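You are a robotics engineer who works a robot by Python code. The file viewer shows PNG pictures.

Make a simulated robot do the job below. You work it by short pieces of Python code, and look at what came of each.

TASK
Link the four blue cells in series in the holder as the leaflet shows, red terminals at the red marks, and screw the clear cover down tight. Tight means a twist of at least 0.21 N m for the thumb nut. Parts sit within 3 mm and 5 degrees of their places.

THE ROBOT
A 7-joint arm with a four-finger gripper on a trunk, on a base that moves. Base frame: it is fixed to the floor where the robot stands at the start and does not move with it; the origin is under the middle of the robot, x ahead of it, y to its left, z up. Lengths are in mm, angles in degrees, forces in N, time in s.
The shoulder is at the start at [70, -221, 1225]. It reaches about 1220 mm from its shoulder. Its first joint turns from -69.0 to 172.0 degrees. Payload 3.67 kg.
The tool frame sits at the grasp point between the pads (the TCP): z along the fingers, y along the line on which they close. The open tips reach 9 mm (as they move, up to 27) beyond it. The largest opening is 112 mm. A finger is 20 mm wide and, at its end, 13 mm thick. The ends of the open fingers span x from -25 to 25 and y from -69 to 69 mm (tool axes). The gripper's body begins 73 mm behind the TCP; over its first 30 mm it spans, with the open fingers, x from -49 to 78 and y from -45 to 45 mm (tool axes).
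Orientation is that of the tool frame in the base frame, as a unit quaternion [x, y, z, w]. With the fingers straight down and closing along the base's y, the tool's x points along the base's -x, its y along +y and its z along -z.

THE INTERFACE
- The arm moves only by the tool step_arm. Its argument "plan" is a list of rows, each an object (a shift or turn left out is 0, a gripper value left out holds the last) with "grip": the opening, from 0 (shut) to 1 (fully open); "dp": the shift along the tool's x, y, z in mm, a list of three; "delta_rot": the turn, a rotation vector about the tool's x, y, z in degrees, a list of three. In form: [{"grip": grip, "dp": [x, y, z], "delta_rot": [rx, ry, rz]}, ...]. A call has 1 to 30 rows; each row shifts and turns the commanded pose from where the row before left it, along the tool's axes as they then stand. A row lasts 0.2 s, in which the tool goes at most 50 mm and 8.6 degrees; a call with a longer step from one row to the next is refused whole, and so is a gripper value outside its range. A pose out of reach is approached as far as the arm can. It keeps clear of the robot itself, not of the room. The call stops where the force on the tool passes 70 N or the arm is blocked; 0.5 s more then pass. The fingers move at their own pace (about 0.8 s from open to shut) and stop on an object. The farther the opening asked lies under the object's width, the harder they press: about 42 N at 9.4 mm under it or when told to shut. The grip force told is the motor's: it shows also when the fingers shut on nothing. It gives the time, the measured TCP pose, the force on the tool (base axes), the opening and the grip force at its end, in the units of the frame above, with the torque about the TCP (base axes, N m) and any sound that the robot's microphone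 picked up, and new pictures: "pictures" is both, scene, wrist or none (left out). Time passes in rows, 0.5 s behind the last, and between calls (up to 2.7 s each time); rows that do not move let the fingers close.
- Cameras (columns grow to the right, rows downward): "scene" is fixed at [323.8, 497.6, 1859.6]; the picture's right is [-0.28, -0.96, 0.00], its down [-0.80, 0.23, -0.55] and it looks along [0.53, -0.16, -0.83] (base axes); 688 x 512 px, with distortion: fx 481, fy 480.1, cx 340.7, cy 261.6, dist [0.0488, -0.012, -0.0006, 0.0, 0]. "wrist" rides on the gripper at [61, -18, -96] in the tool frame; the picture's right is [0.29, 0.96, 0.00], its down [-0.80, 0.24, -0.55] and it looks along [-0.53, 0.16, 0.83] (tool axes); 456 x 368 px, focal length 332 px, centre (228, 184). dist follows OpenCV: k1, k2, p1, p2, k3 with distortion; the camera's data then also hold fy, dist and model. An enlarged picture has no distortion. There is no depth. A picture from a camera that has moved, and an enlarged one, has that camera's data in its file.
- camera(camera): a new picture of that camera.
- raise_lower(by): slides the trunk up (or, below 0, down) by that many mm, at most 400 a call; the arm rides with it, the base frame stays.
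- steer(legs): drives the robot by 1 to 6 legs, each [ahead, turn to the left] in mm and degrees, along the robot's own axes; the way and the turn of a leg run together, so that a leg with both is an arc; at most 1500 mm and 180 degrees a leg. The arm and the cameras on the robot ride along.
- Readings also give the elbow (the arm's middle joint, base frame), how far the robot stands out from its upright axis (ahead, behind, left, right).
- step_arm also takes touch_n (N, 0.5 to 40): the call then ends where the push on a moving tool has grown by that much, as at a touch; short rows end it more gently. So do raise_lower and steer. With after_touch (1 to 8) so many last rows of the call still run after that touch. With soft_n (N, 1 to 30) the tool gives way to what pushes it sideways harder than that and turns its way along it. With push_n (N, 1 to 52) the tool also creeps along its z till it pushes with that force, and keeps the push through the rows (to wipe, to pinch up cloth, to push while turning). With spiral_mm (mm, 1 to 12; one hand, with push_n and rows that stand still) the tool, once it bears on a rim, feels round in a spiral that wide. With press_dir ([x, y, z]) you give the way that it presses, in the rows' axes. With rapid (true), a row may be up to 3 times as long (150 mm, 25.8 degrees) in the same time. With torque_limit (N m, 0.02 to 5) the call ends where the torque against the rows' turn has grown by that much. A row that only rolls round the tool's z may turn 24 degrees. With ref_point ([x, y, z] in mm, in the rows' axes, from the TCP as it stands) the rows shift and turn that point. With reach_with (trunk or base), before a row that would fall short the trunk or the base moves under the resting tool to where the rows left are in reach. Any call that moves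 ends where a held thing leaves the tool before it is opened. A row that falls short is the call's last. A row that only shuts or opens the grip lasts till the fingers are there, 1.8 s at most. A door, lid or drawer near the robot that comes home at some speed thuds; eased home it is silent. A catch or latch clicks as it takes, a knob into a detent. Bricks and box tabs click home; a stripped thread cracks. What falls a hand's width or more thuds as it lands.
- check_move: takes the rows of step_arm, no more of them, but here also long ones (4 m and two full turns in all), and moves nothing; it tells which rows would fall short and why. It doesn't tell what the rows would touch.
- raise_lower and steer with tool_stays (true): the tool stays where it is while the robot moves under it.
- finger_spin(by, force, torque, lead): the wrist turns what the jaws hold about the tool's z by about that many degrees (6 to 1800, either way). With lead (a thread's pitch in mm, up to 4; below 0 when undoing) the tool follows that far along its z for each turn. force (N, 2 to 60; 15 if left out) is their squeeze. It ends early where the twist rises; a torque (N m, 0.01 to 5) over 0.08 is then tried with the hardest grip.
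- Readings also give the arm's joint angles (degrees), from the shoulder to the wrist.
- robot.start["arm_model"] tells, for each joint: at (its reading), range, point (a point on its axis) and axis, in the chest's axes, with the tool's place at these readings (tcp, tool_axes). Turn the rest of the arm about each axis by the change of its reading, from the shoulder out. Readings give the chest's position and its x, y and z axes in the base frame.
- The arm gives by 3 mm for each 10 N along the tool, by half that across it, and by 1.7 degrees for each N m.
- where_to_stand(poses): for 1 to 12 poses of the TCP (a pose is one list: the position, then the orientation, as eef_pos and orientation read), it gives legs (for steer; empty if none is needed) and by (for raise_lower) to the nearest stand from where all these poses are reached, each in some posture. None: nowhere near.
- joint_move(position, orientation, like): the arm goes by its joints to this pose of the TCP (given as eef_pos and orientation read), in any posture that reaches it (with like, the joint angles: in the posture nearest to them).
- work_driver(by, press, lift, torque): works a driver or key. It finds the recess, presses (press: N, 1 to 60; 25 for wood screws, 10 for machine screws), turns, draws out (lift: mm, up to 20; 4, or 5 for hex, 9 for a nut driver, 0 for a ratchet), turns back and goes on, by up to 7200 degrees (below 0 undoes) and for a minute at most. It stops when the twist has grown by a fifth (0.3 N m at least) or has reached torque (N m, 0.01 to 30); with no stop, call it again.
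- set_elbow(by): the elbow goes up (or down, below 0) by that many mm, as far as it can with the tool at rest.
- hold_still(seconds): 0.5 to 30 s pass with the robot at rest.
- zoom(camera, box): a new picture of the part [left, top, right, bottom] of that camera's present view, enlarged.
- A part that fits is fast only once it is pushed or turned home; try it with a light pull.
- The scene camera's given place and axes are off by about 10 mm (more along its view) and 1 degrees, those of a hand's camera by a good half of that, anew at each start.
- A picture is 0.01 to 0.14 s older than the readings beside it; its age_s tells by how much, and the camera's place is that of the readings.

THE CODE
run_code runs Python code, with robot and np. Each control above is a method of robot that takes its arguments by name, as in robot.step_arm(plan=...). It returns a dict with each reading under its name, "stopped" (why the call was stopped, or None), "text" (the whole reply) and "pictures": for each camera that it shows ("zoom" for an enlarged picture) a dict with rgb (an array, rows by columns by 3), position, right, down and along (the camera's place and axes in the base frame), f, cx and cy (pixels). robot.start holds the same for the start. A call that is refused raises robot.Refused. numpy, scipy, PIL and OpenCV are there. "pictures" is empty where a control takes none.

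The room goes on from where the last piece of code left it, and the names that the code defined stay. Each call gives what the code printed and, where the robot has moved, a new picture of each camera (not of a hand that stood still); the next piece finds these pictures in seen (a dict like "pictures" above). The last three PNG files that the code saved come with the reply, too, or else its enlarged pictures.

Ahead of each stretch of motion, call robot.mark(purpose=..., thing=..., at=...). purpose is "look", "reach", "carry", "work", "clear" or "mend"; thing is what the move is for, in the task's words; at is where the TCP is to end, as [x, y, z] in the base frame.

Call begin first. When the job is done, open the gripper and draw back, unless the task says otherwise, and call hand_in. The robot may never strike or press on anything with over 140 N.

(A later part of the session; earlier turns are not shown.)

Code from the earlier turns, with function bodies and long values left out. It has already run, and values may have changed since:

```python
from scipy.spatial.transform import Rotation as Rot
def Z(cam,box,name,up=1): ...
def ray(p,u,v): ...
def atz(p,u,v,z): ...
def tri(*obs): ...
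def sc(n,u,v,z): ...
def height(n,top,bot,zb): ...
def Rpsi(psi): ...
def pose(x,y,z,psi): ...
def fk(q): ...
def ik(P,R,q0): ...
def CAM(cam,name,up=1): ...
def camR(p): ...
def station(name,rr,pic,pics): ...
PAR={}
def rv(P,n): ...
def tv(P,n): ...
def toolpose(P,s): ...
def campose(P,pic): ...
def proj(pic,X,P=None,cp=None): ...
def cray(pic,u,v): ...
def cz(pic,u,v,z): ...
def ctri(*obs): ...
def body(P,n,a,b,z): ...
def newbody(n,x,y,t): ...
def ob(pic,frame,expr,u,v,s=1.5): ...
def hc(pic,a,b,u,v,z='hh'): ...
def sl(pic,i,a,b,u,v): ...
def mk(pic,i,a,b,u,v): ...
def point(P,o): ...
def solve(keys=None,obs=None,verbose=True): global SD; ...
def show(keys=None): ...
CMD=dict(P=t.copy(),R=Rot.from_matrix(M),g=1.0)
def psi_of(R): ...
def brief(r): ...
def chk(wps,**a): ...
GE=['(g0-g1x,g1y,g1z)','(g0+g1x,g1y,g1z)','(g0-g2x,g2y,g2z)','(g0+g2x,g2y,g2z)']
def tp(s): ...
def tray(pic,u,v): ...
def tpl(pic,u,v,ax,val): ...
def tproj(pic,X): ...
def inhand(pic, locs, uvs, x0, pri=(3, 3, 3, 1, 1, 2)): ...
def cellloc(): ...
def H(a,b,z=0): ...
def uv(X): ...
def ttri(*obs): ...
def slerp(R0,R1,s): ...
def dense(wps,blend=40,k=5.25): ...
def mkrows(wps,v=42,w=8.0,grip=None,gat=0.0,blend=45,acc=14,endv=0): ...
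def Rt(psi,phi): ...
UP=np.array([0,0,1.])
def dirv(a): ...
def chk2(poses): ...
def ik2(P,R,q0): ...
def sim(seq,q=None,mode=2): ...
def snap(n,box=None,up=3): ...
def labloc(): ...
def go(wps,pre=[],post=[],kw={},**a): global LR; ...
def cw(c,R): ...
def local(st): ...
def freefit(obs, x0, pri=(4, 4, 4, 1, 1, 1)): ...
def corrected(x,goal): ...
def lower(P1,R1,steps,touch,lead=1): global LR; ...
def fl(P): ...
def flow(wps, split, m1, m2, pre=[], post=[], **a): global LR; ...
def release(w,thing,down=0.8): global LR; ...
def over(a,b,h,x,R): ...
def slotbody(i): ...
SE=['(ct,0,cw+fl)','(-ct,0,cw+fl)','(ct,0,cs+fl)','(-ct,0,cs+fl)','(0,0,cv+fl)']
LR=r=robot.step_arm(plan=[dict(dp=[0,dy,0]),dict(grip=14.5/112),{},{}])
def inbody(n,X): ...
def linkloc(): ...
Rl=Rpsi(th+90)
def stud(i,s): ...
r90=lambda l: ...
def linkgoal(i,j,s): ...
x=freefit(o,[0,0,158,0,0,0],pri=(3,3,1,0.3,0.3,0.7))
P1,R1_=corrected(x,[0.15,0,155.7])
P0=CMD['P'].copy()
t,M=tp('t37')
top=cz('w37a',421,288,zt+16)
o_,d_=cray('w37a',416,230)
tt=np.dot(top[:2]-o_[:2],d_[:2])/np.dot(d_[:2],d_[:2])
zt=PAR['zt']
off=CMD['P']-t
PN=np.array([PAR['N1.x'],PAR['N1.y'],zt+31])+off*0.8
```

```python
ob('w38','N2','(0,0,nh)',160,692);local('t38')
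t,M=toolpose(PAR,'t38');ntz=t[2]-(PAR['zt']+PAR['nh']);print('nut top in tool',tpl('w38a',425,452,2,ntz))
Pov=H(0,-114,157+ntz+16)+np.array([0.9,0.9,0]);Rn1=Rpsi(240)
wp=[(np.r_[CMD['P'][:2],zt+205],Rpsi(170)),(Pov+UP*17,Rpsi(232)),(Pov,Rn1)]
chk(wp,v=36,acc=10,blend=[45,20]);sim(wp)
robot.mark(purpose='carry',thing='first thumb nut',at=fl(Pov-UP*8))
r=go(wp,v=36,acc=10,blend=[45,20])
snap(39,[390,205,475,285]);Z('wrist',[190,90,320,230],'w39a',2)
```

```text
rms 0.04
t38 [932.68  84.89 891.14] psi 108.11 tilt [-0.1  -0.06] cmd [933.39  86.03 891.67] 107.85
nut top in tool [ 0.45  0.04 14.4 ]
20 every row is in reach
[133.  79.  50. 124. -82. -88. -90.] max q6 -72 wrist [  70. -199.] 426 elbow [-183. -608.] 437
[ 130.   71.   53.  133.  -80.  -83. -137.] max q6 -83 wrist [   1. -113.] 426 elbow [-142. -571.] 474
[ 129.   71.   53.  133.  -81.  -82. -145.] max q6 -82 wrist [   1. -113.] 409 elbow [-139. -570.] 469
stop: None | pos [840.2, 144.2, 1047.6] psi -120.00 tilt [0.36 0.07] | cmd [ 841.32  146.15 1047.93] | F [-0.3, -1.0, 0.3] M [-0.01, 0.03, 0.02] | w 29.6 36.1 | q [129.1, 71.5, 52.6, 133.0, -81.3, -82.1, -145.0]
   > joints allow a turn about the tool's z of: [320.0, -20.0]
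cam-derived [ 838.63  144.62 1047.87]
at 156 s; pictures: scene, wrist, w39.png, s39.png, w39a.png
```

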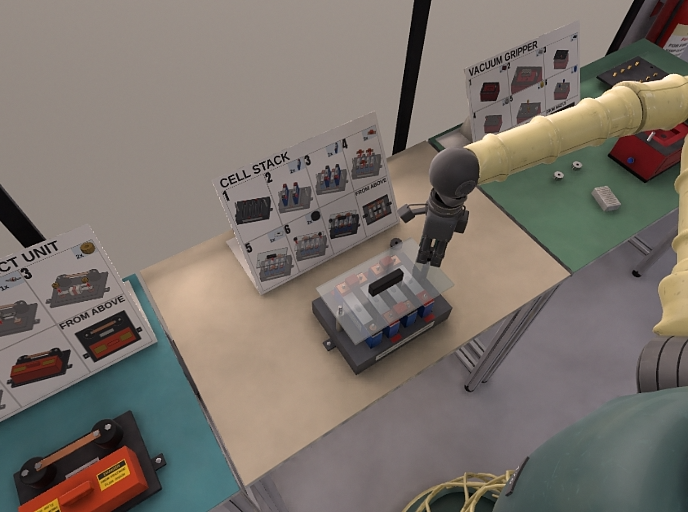

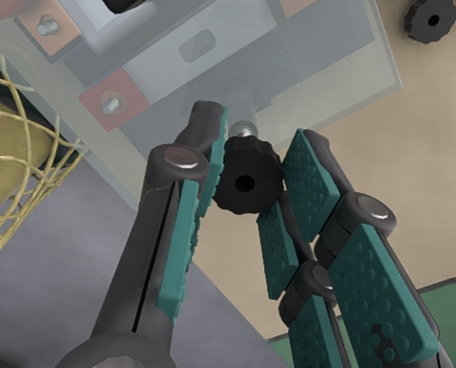

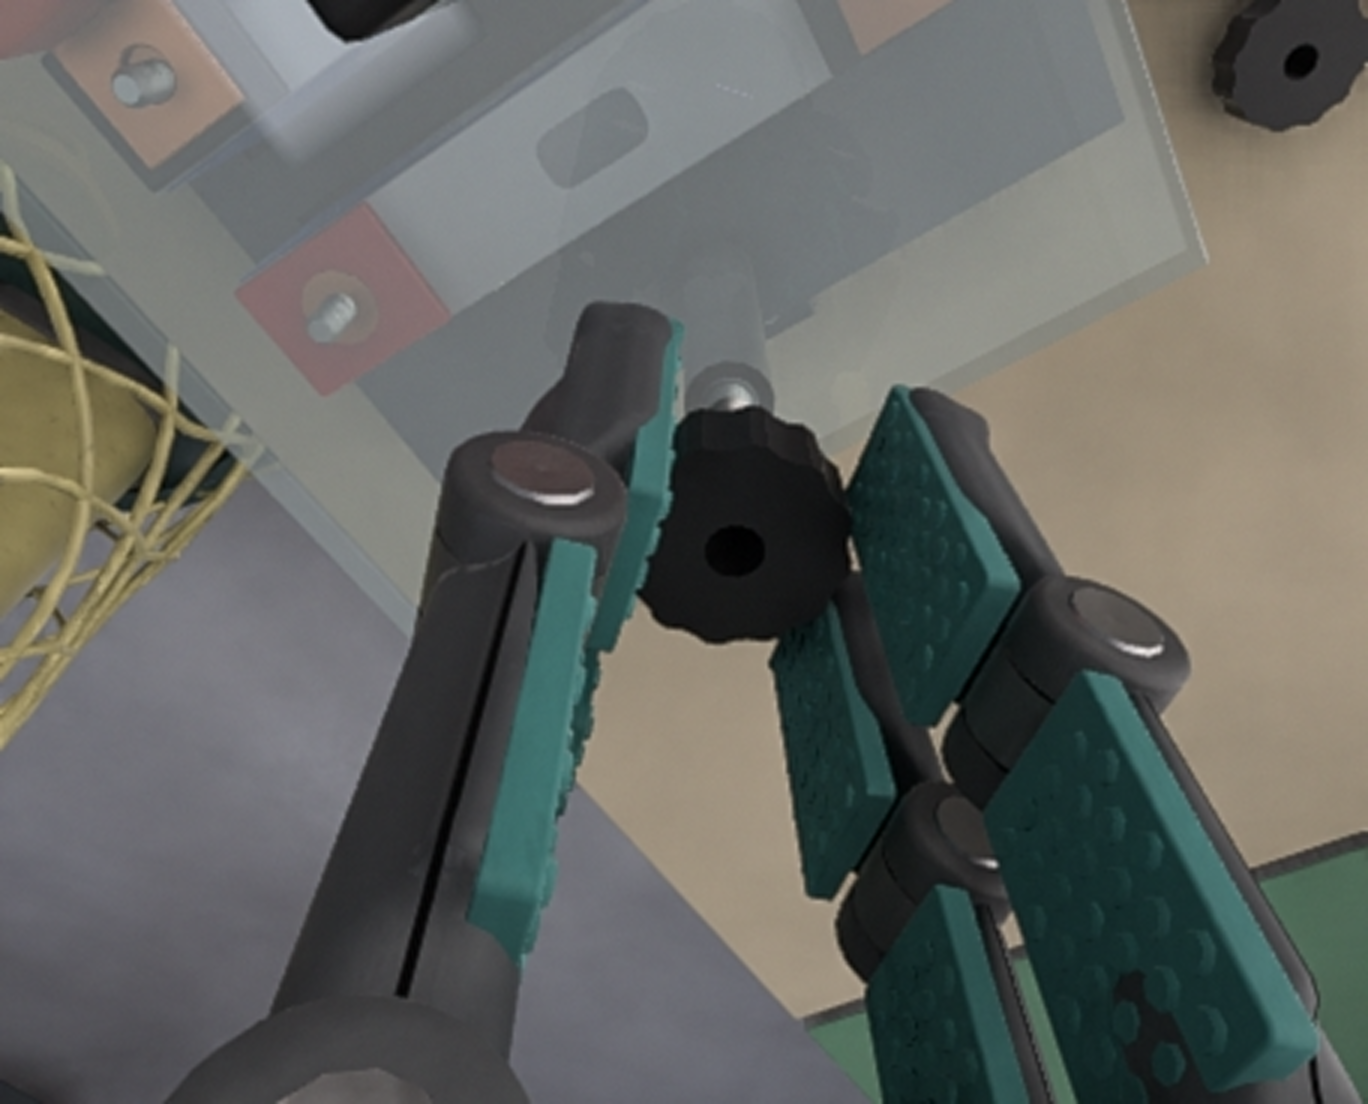

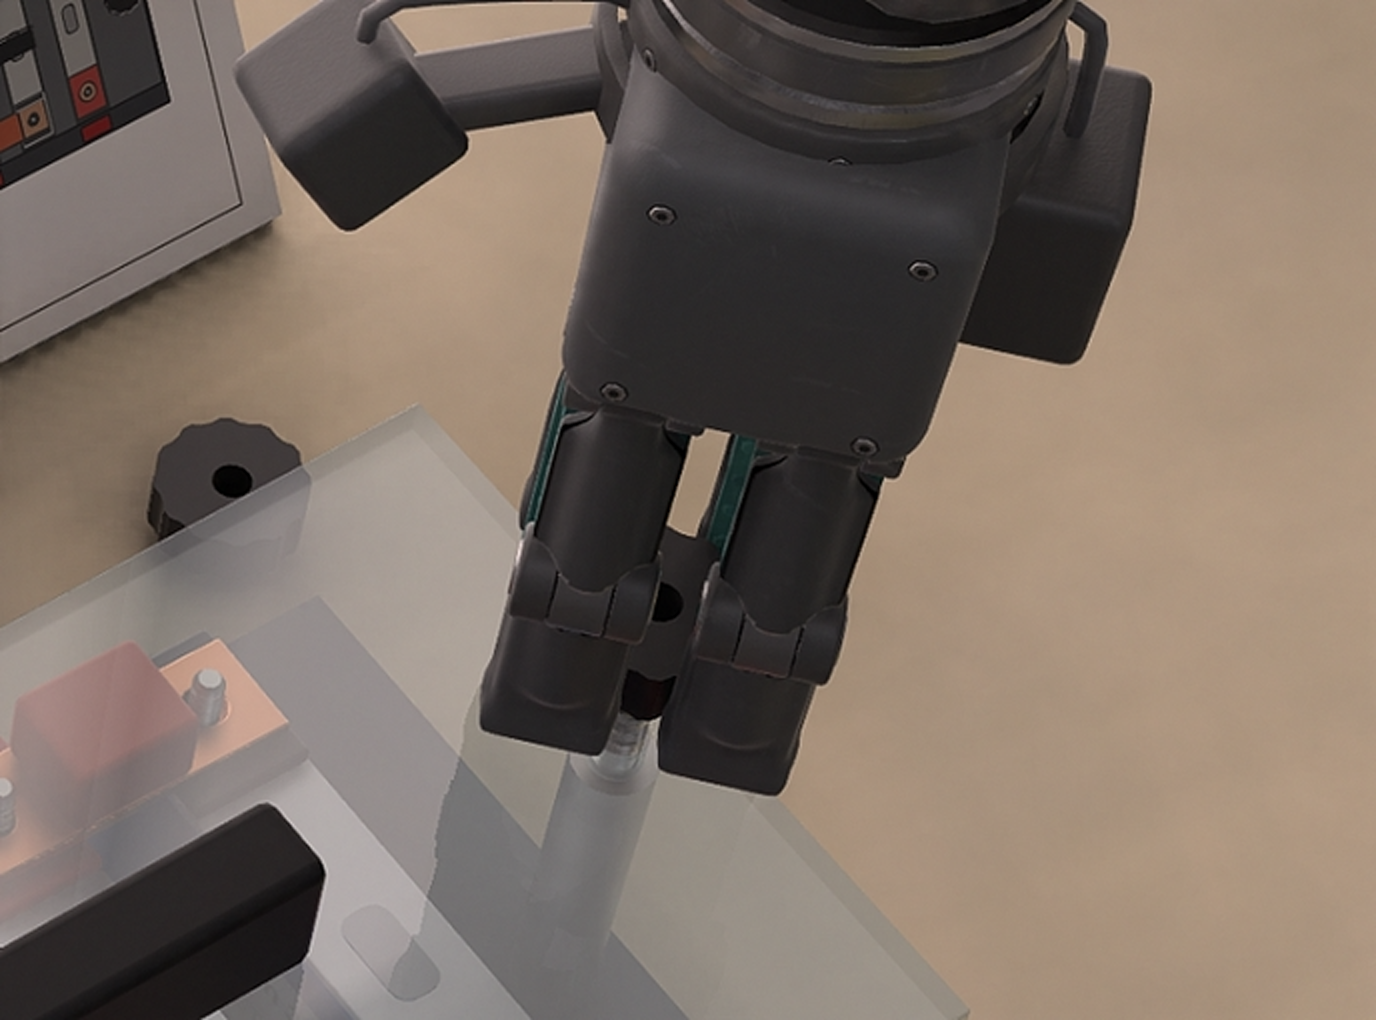

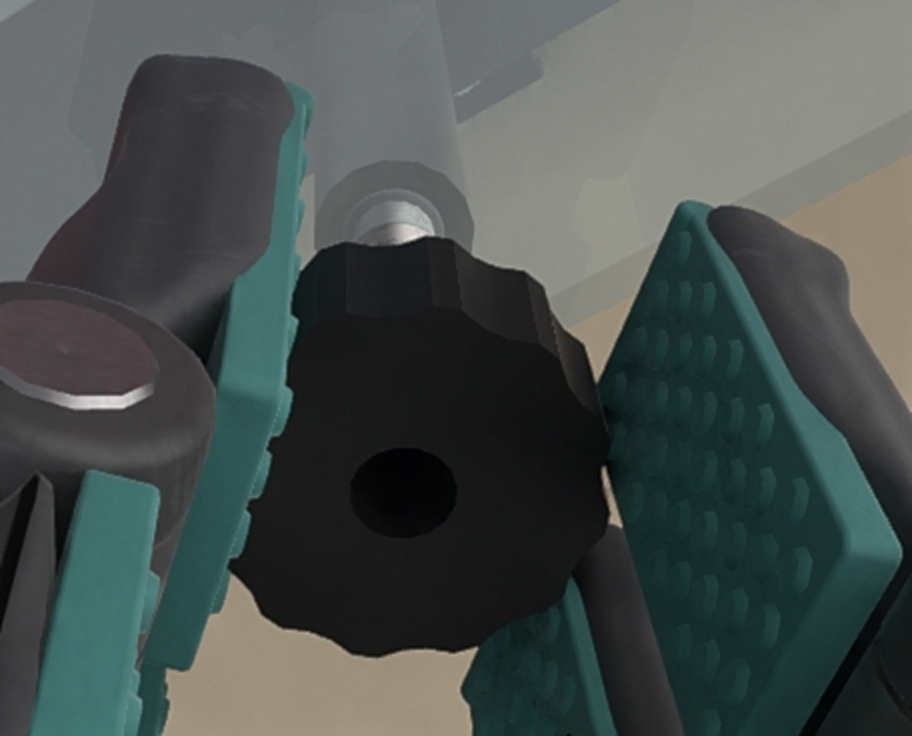

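```python
GE2=['(g1x,-g1y,g1z)','(-g1x,-g1y,g1z)','(g2x,-g2y,g2z)','(-g2x,-g2y,g2z)']
for e,q in zip(GE2,[(662,214),(923,270),(613,392),(865,446)]): ob('s39','T',e,*q)
ob('w39','S4',SE[4],592,137);ob('w39','S4',SE[1],338,306,s=2);ob('w39','S3',SE[3],126,89,s=2);hc('w39',1,-1,1126,118);ob('w39','N2','(0,0,nh)',1300,62);ob('w39a','H','(0,-pb,psh)',393,234,s=3)
solve();t,M=tp('t39');show(['wc.0','wc.1','wc.2','zt'])
nt=tpl('w39a',403,493,2,ntz);print('nut in tool',nt)
X=t+M@(nt+[0,0,16]);print('nut bottom',uv(X),X[2]-PAR['zt'],'post',-PAR['pb'])
X2,e=ctri(('w39a',403,493),('s39',661,604));print(uv(X2),X2[2]-PAR['zt'],e)
```

```text
rms 0.61
  out s9 U (cs-45.3,0,74+ct) [1.6 7. ]
t39 [ 839.44  145.42 1048.07] psi -120.03 tilt [0.27 0.18] cmd [ 841.32  146.15 1047.93] -120.00
wc.0=7.35±0.19; wc.1=-9.44±0.15; wc.2=-0.53±0.62; zt=860.54±0.62
nut in tool [ 0.44  0.03 14.4 ]
nut bottom [  -0.55 -113.02] 157.1391053874696 post -113.96168337420491
[  -0.76 -113.47] 172.28709327016702 [0.12, 0.12]
at 156 s; pictures: none, as the robot has not moved
```

```python
P1=CMD['P']+H(0,-PAR['pb'],0)-H(-0.6,-113.2,0)-UP*2
r=lower(P1,CMD['R'],[1.2]*6+[1.5]*10,4)
snap(40,[390,205,475,285],up=2)
```

```text
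stop: stopped in row 14: the force on the tool changed by as much as was asked; the commanded pose now lies on the row's line, as far along as the tool got | pos [839.0, 144.2, 1030.4] psi -120.00 tilt [ 0.41 -0.03] | cmd [ 842.13  145.61 1030.4 ] | F [-1.4, -1.8, 0.6] M [-0.04, 0.08, 0.05] | w 29.6 36.0 | q [127.9, 71.4, 51.3, 133.0, -82.9, -80.6, -144.8]
   > joints allow a turn about the tool's z of: [320.0, -20.0]
   > stopped in row 14: the force on the tool changed by as much as was asked; the commanded pose now lies on the row's line, as far along as the tool got
cam-derived [ 840.59  144.61 1030.13]
at 159 s; pictures: scene, wrist, w40.png, s40.png
```

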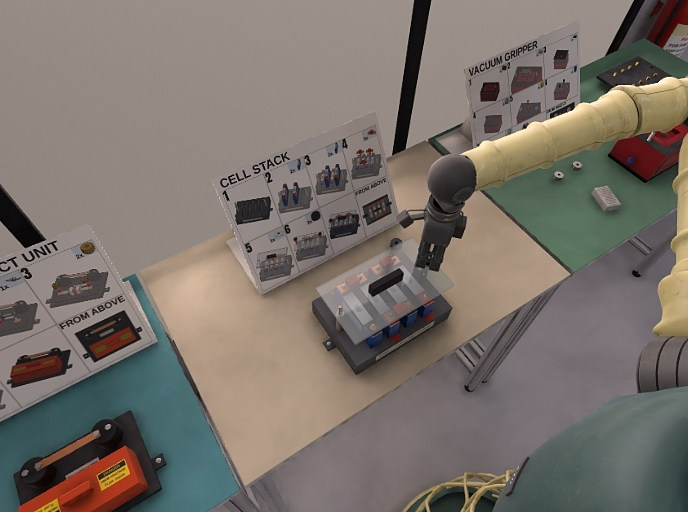

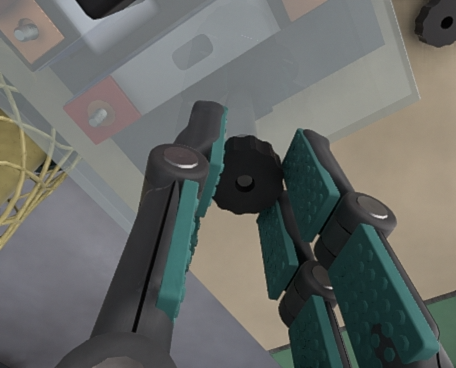

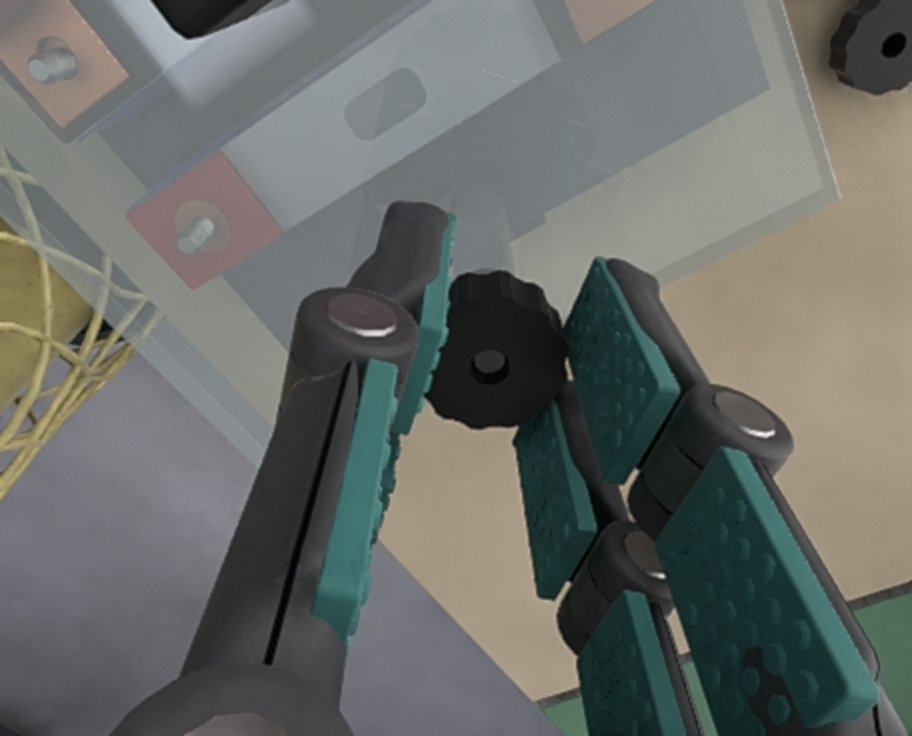

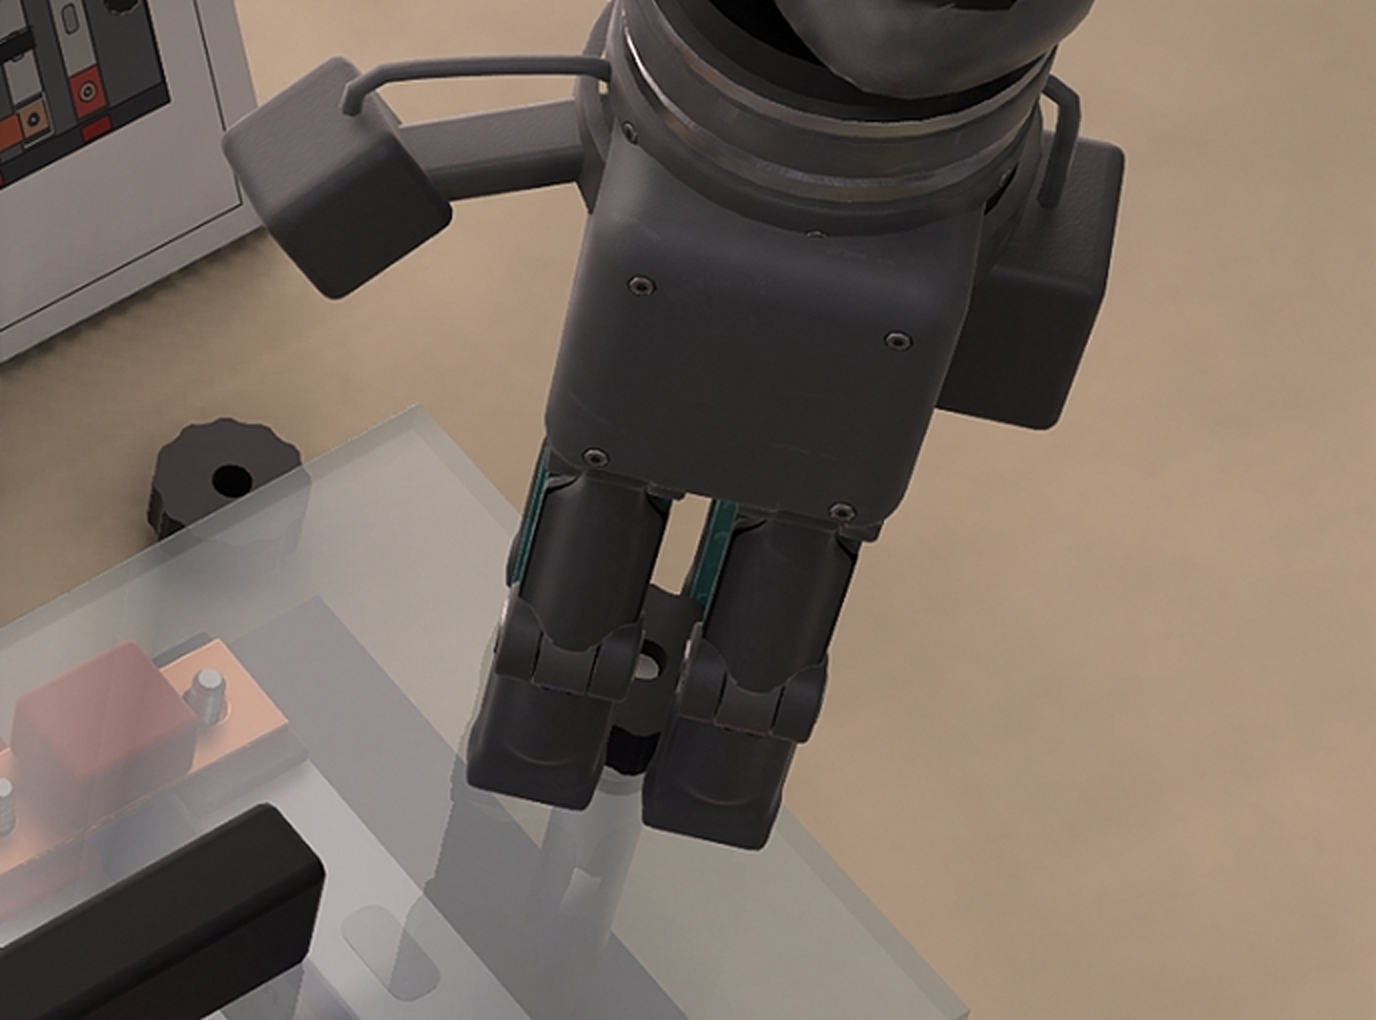

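```python
robot.mark(purpose='work',thing='first thumb nut',at=fl(H(0,-114,163)))
def stroke(deg,step=24,dz=0,**kw):
    global LR
    n=int(np.ceil(abs(deg)/step));r=robot.step_arm(plan=[dict(delta_rot=[0,0,deg/n],dp=[0,0,dz/n])]*n,**kw);LR=r
    CMD['P'][2]=r['eef_pos'][2];CMD['R']=Rpsi(psi_of(Rot.from_quat(r['orientation'])));brief(r);return r
r=stroke(305,push_n=4,torque_limit=0.15)
snap(41,[390,205,475,285],up=2)
```

```text
stop: None | pos [841.0, 144.0, 1028.1] psi -64.93 tilt [ 0.1  -0.06] | cmd [ 842.13  145.61 1028.1 ] | F [2.2, -5.2, 5.8] M [0.06, 0.0, 0.01] | w 29.6 35.8 | q [146.7, 61.9, 27.5, 133.0, -78.2, -68.1, 158.3]
   > joints allow a turn about the tool's z of: [120.0, -330.0]
cam-derived [ 840.94  145.16 1029.86]
at 164 s; pictures: scene, wrist, w41.png, s41.png
```

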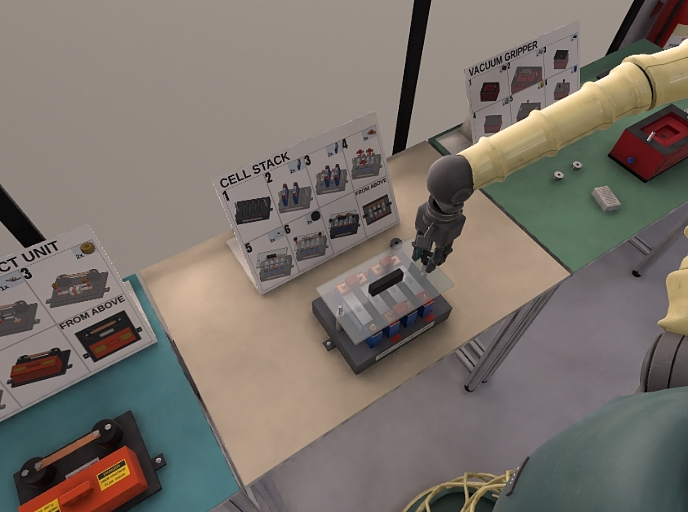

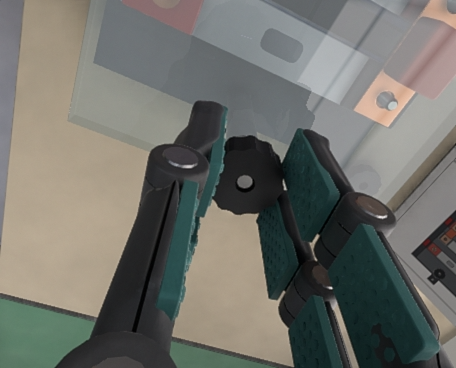

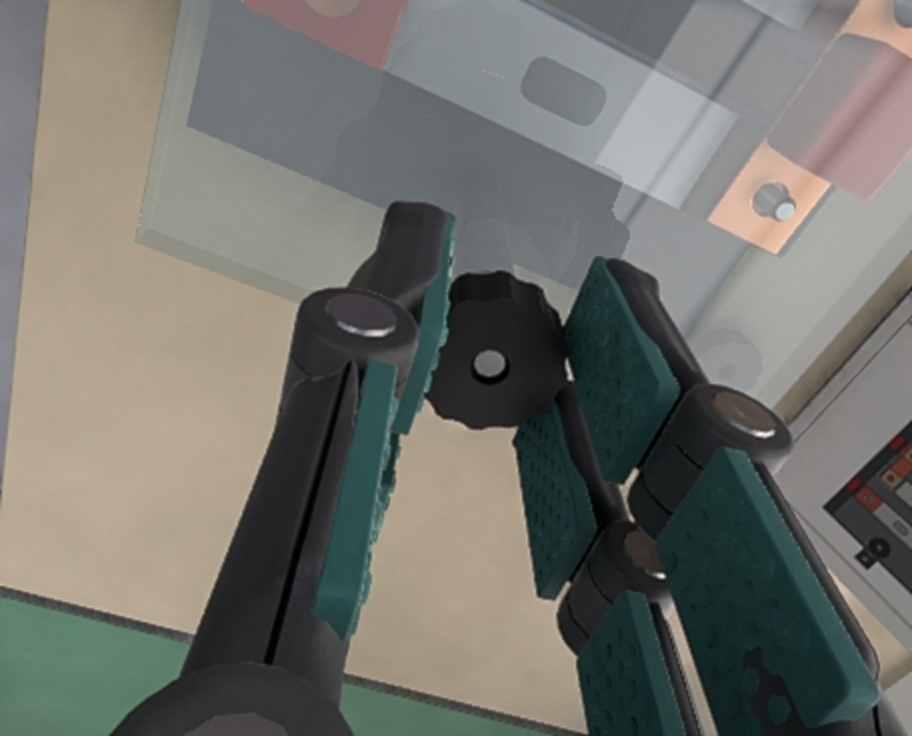

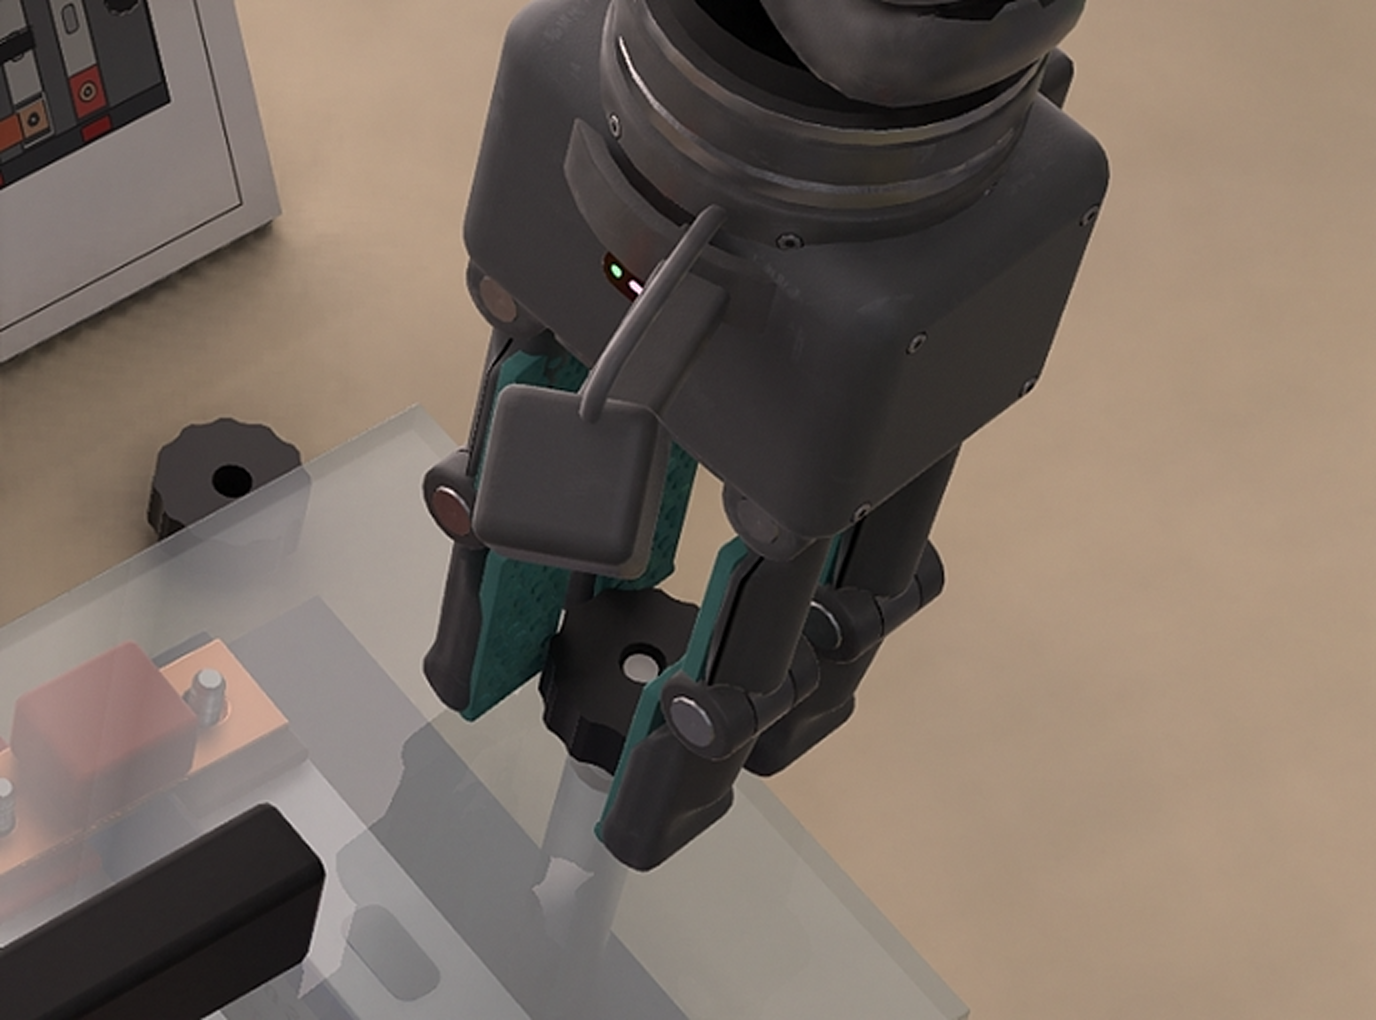

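```python
def nuth(pic,u,v,b):
    o,d=cray(pic,u,v);p=H(0,b);tt=np.dot(p[:2]-o[:2],d[:2])/np.dot(d[:2],d[:2]);return round(float((o+tt*d)[2]-PAR['zt']),2)
print(nuth('s40',645,659,-114),nuth('s41',642,662.5,-114))
LR=r=robot.finger_spin(by=1800,force=15,torque=0.32,lead=1.25);brief(r)
snap(42,[390,205,475,285],up=2)
```

```text
154.82 153.62
stop: the twist at the wrist rose to the torque asked for | pos [840.7, 145.0, 1025.8] psi -79.04 tilt [-0.   0.9] | cmd [ 842.13  145.61 1028.1 ] | F [0.7, -0.6, -0.1] M [-0.02, -0.01, 0.01] | w 44.2 0.0 | q [154.8, 2.5, -13.7, 133.3, 11.9, -21.6, 92.6]
   > mean force: [-0.59, 0.27, 0.27]
   > fingers rolled: 1148.0
   > strokes: 9
   > stopped: the twist at the wrist rose to the torque asked for
cam-derived [ 838.94  145.91 1024.57]
at 223 s; pictures: scene, wrist, w42.png, s42.png
```

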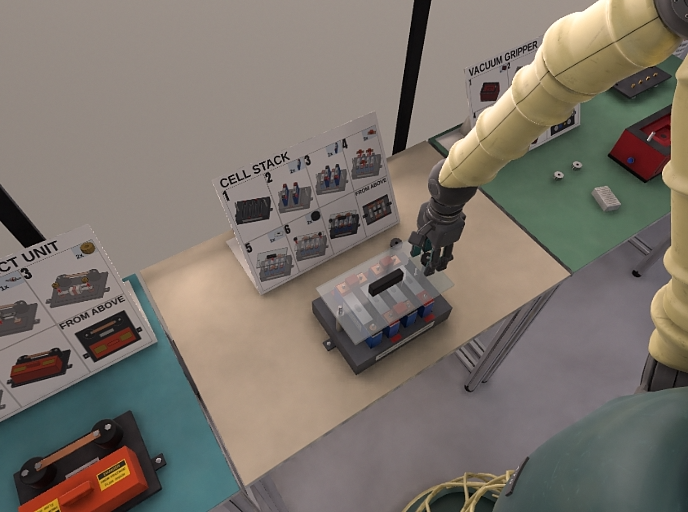

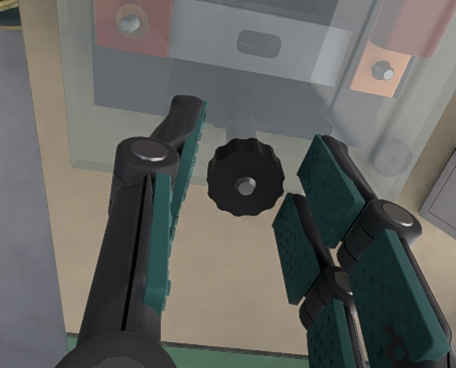

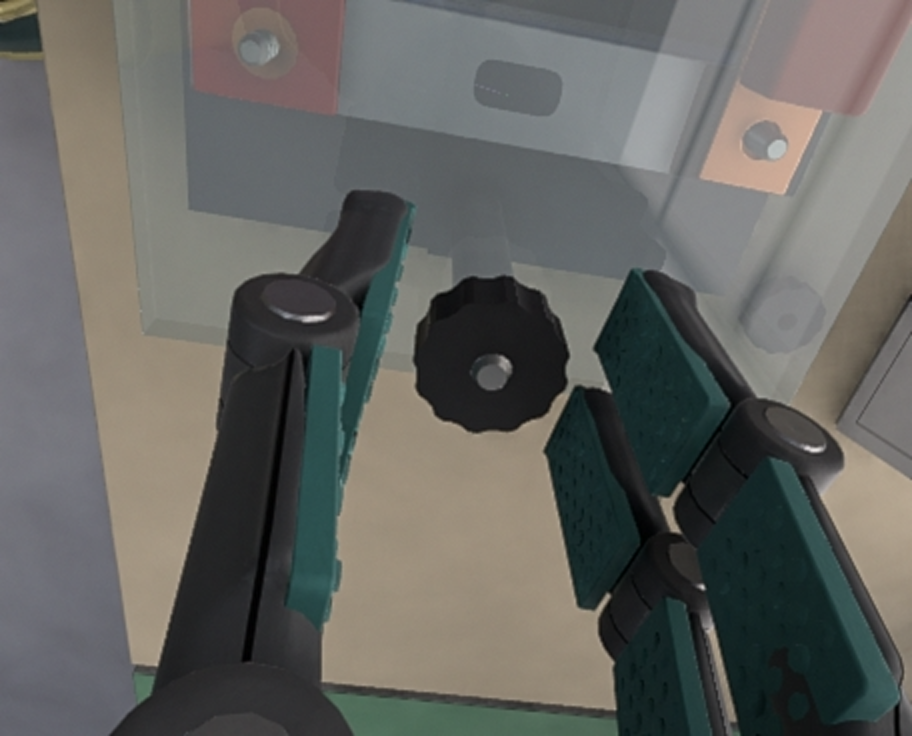

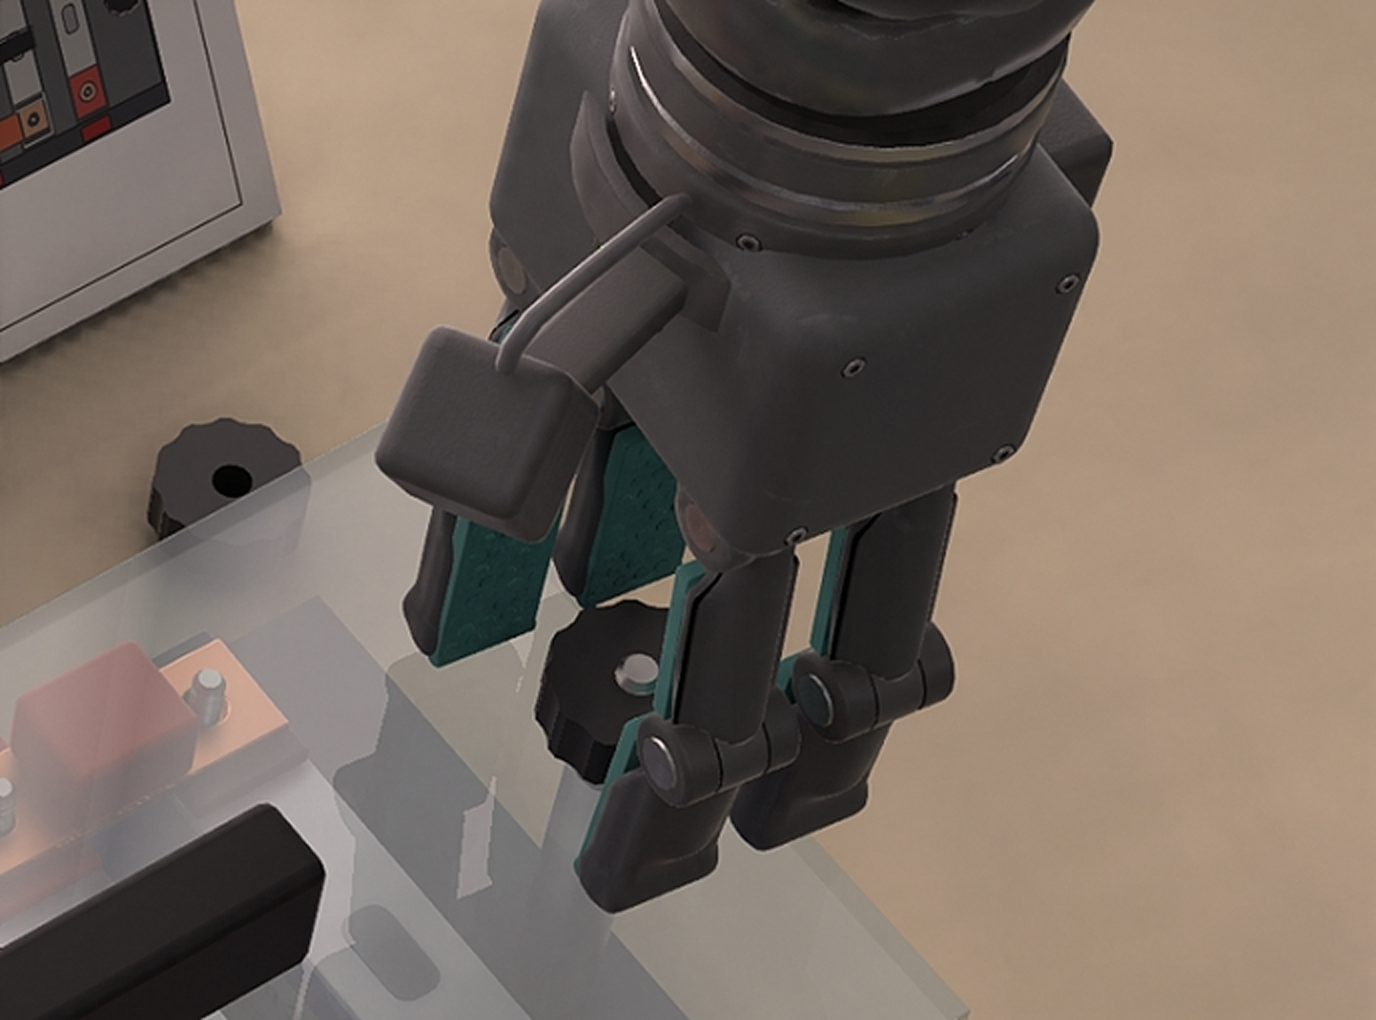

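```python
for e,q in zip(GE2,[(854,367),(1069,284),(796,536),(1003,454)]): ob('s42','T',e,*q)
ob('w42','S4',SE[4],517,87);ob('w42','S4',SE[2],776,148);hc('w42',-1,-1,188,209);ob('w42','H','(0,-pb,ptip)',492,376)
t,M=local('t42')
print('nut top',nuth('s42',636,676,-114),'cover corner top',ctri(('w42',144,335),('s37',1213,374))[0][2]-PAR['zt'],'bottom',ctri(('w42',156,320),('s37',1208,386))[0][2]-PAR['zt'])
CMD['P']=t.copy();CMD['R']=Rot.from_matrix(M)
zt=PAR['zt'];PN=np.array([PAR['N2.x'],PAR['N2.y'],zt+31]);R2n=Rpsi(22)
wp=[(np.r_[t[:2],zt+205],Rpsi(-72)),(np.r_[PN[:2],zt+195],Rpsi(0)),(PN+UP*95,R2n),(PN+UP*35,R2n)]
chk(wp,v=40,acc=12,blend=[15,45,30]);sim(wp+[(PN,R2n),(PN+UP*175,Rpsi(80)),(H(0,114,200),Rpsi(195))])
```

```text
rms 0.29
t42 [ 839.85  145.34 1025.18] psi -79.02 tilt [-0.13  0.95] cmd [ 842.13  145.61 1028.1 ] -64.93
nut top 149.42 cover corner top 131.66476583918654 bottom 124.78276056348841
17 every row is in reach
[159.   1. -14. 133.   8. -27.  89.] max q6 -22 wrist [  -0. -114.] 427 elbow [-251. -117.] 838
[153.  21.  -8. 114. -25. -37.  41.] max q6 -27 wrist [ 142. -152.] 417 elbow [-156. -264.] 777
[146.  25.  -5. 114. -35. -33.  28.] max q6 -33 wrist [ 142. -152.] 348 elbow [-112. -284.] 735
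[140.  25.  -5. 114. -36. -27.  29.] max q6 -27 wrist [ 142. -152.] 287 elbow [ -75. -267.] 702
[136.  24.  -5. 113. -36. -24.  29.] max q6 -24 wrist [ 142. -152.] 252 elbow [ -54. -256.] 680
[154.  38.   5. 114. -50. -50. -18.] max q6 -26 wrist [ 142. -152.] 427 elbow [-152. -396.] 720
[137.  31.  41. 122. -62. -55. -91.] max q6 -50 wrist [ -0. 114.] 422 elbow [ -63. -287.] 681
at 223 s; pictures: scene, wrist
```

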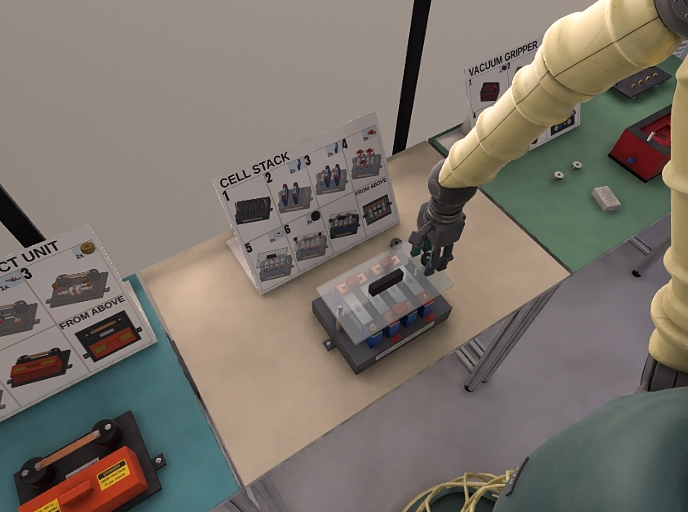

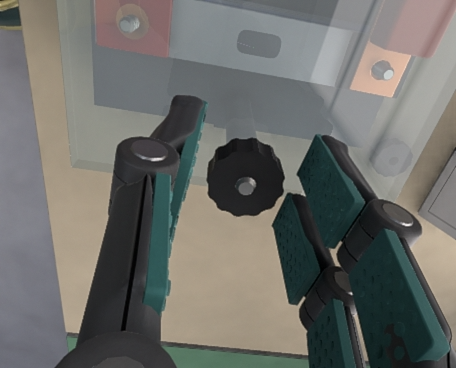

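```python
robot.mark(purpose='reach',thing='second thumb nut',at=fl(PN))
r=go(wp,v=40,acc=12,blend=[15,45,30],grip=50,gat=0.3)
snap(43,[385,215,465,290])
```

```text
stop: None | pos [989.2, 151.9, 927.5] psi 22.37 tilt [0.09 0.13] | cmd [987.27 152.53 926.54] | F [-0.2, 0.3, -0.3] M [-0.01, 0.01, -0.01] | w 50.0 0.0 | q [139.9, 24.4, -5.0, 113.5, -35.1, -27.1, 27.6]
   > joints allow a turn about the tool's z of: [230.0, -230.0]
cam-derived [988.56 152.41 926.6 ]
at 227 s; pictures: scene, wrist, w43.png, s43.png
```

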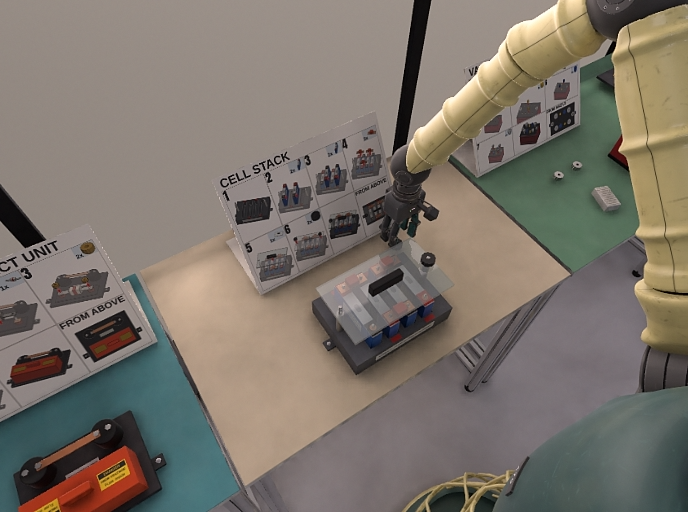

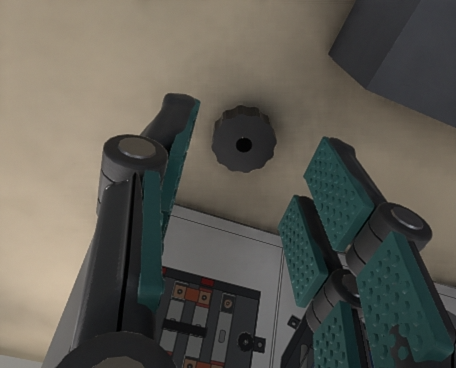

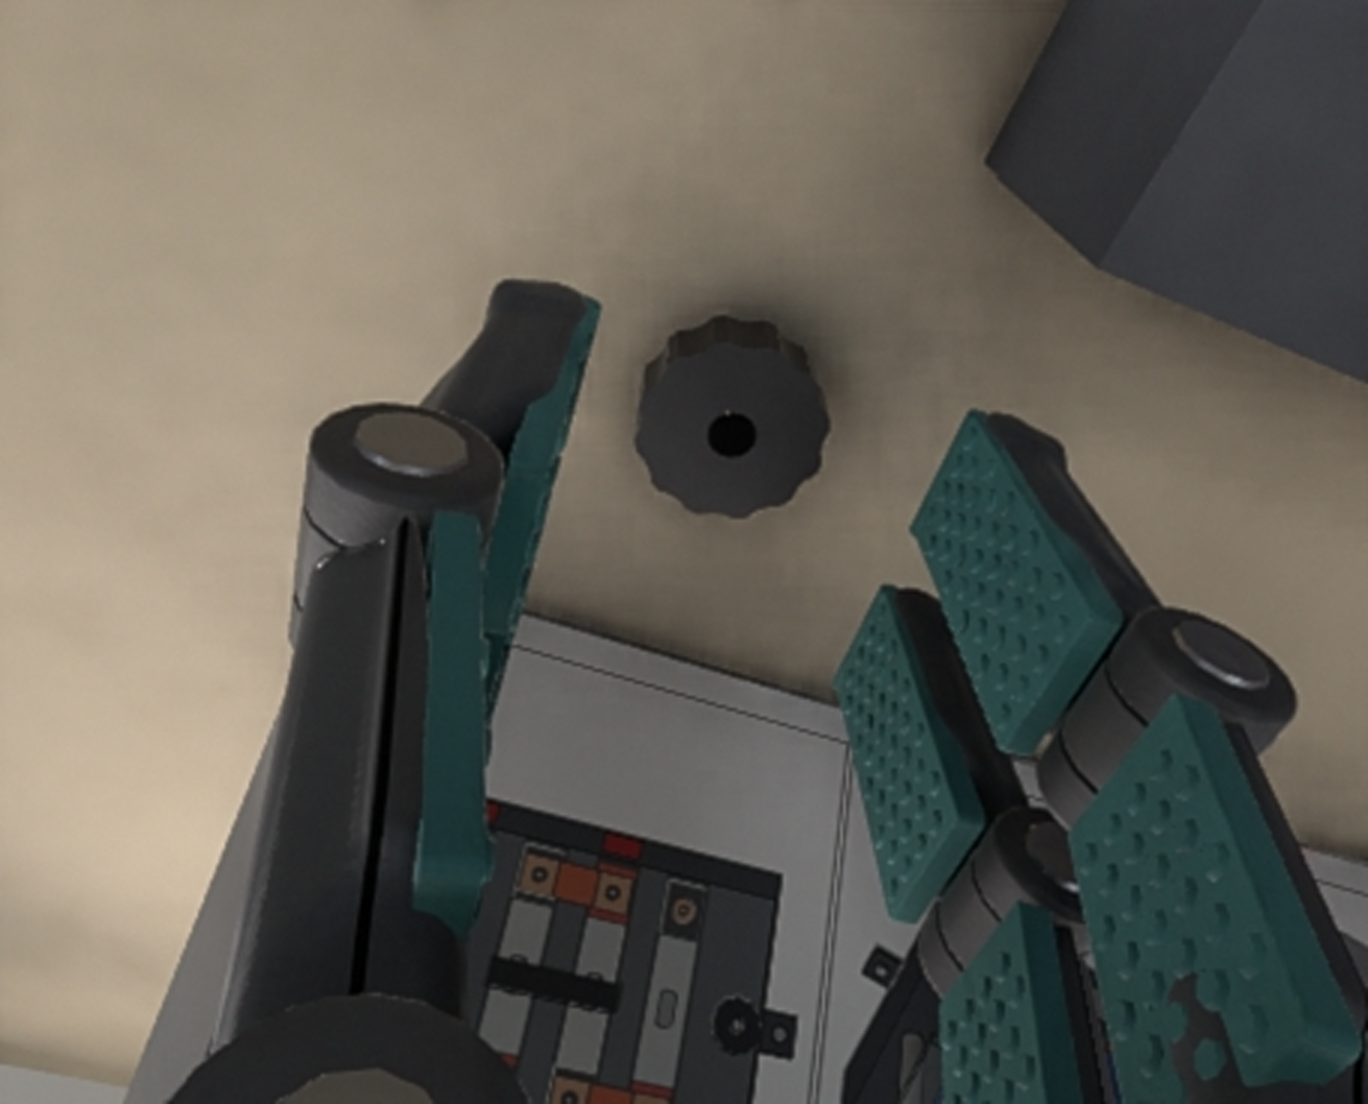

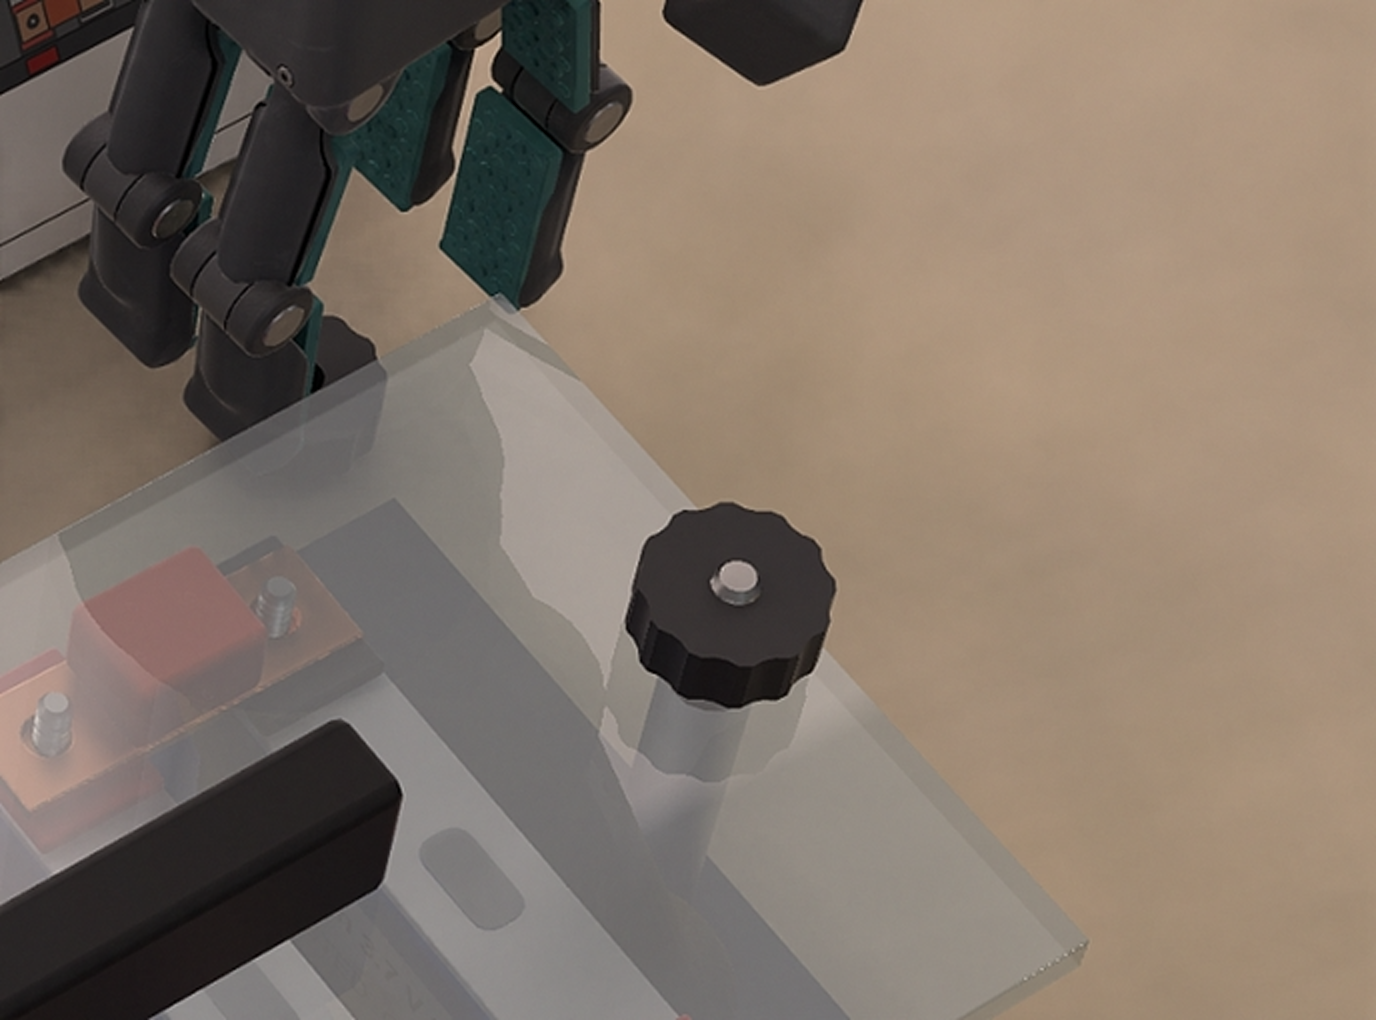

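```python
ob('w43','N2','(0,0,nh)',732,434);hc('w43',1,-1,1097,266);hc('w43',1,-1,985,161,'0');ob('s43','T',GE[3],286,75)
t,M=local('t43');off=CMD['P']-t
PN=np.array([PAR['N2.x'],PAR['N2.y'],zt+30.6])+off*0.9
r=go([(PN,R2n)],v=20,acc=8,post=[dict(grip=20/112),{},{}])
assert r['gripper_force']>28 and r['gripper_width']>27
snap(44,up=2)
Pov=H(0,114,157+30.4);Rn2=Rpsi(235)
wp=[(CMD['P']+UP*60,Rpsi(26)),(np.r_[CMD['P'][:2],zt+205],Rpsi(85)),(H(65,40,212),Rpsi(175)),(Pov+UP*20,Rpsi(228)),(Pov,Rn2)]
chk(wp,v=38,w=8.3,acc=10,blend=[25,45,50,20])
robot.mark(purpose='carry',thing='second thumb nut',at=fl(Pov-UP*18))
r=go(wp,v=38,w=8.3,acc=10,blend=[25,45,50,20])
snap(45,[300,245,385,335]);Z('wrist',[190,90,320,230],'w45a',2)
```

```text
rms 0.93
t43 [987.98 152.17 927.03] psi 22.33 tilt [0.19 0.09] cmd [987.27 152.53 926.54] 22.00
stop: None | pos [987.7, 152.0, 891.8] psi 22.37 tilt [0.09 0.13] | cmd [986.63 152.86 890.69] | F [0.3, 0.1, 0.6] M [0.01, 0.02, -0.01] | w 30.0 36.1 | q [136.0, 24.4, -4.7, 112.8, -36.4, -24.1, 29.0]
   > mean force: [-0.19, -0.75, -0.15]
   > joints allow a turn about the tool's z of: [230.0, -230.0]
cam-derived [986.76 154.5  890.84]
30 every row is in reach
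stop: None | pos [771.2, 362.6, 1047.0] psi -124.87 tilt [0.1  0.05] | cmd [ 770.53  362.19 1047.94] | F [0.0, 1.1, 0.3] M [0.0, 0.01, 0.02] | w 30.0 37.6 | q [132.5, 33.4, 44.8, 122.6, -66.9, -58.3, -128.6]
   > joints allow a turn about the tool's z of: [290.0, -50.0]
cam-derived [ 769.24  363.02 1047.65]
at 235 s; pictures: scene, wrist, w45.png, s45.png, w45a.png
```

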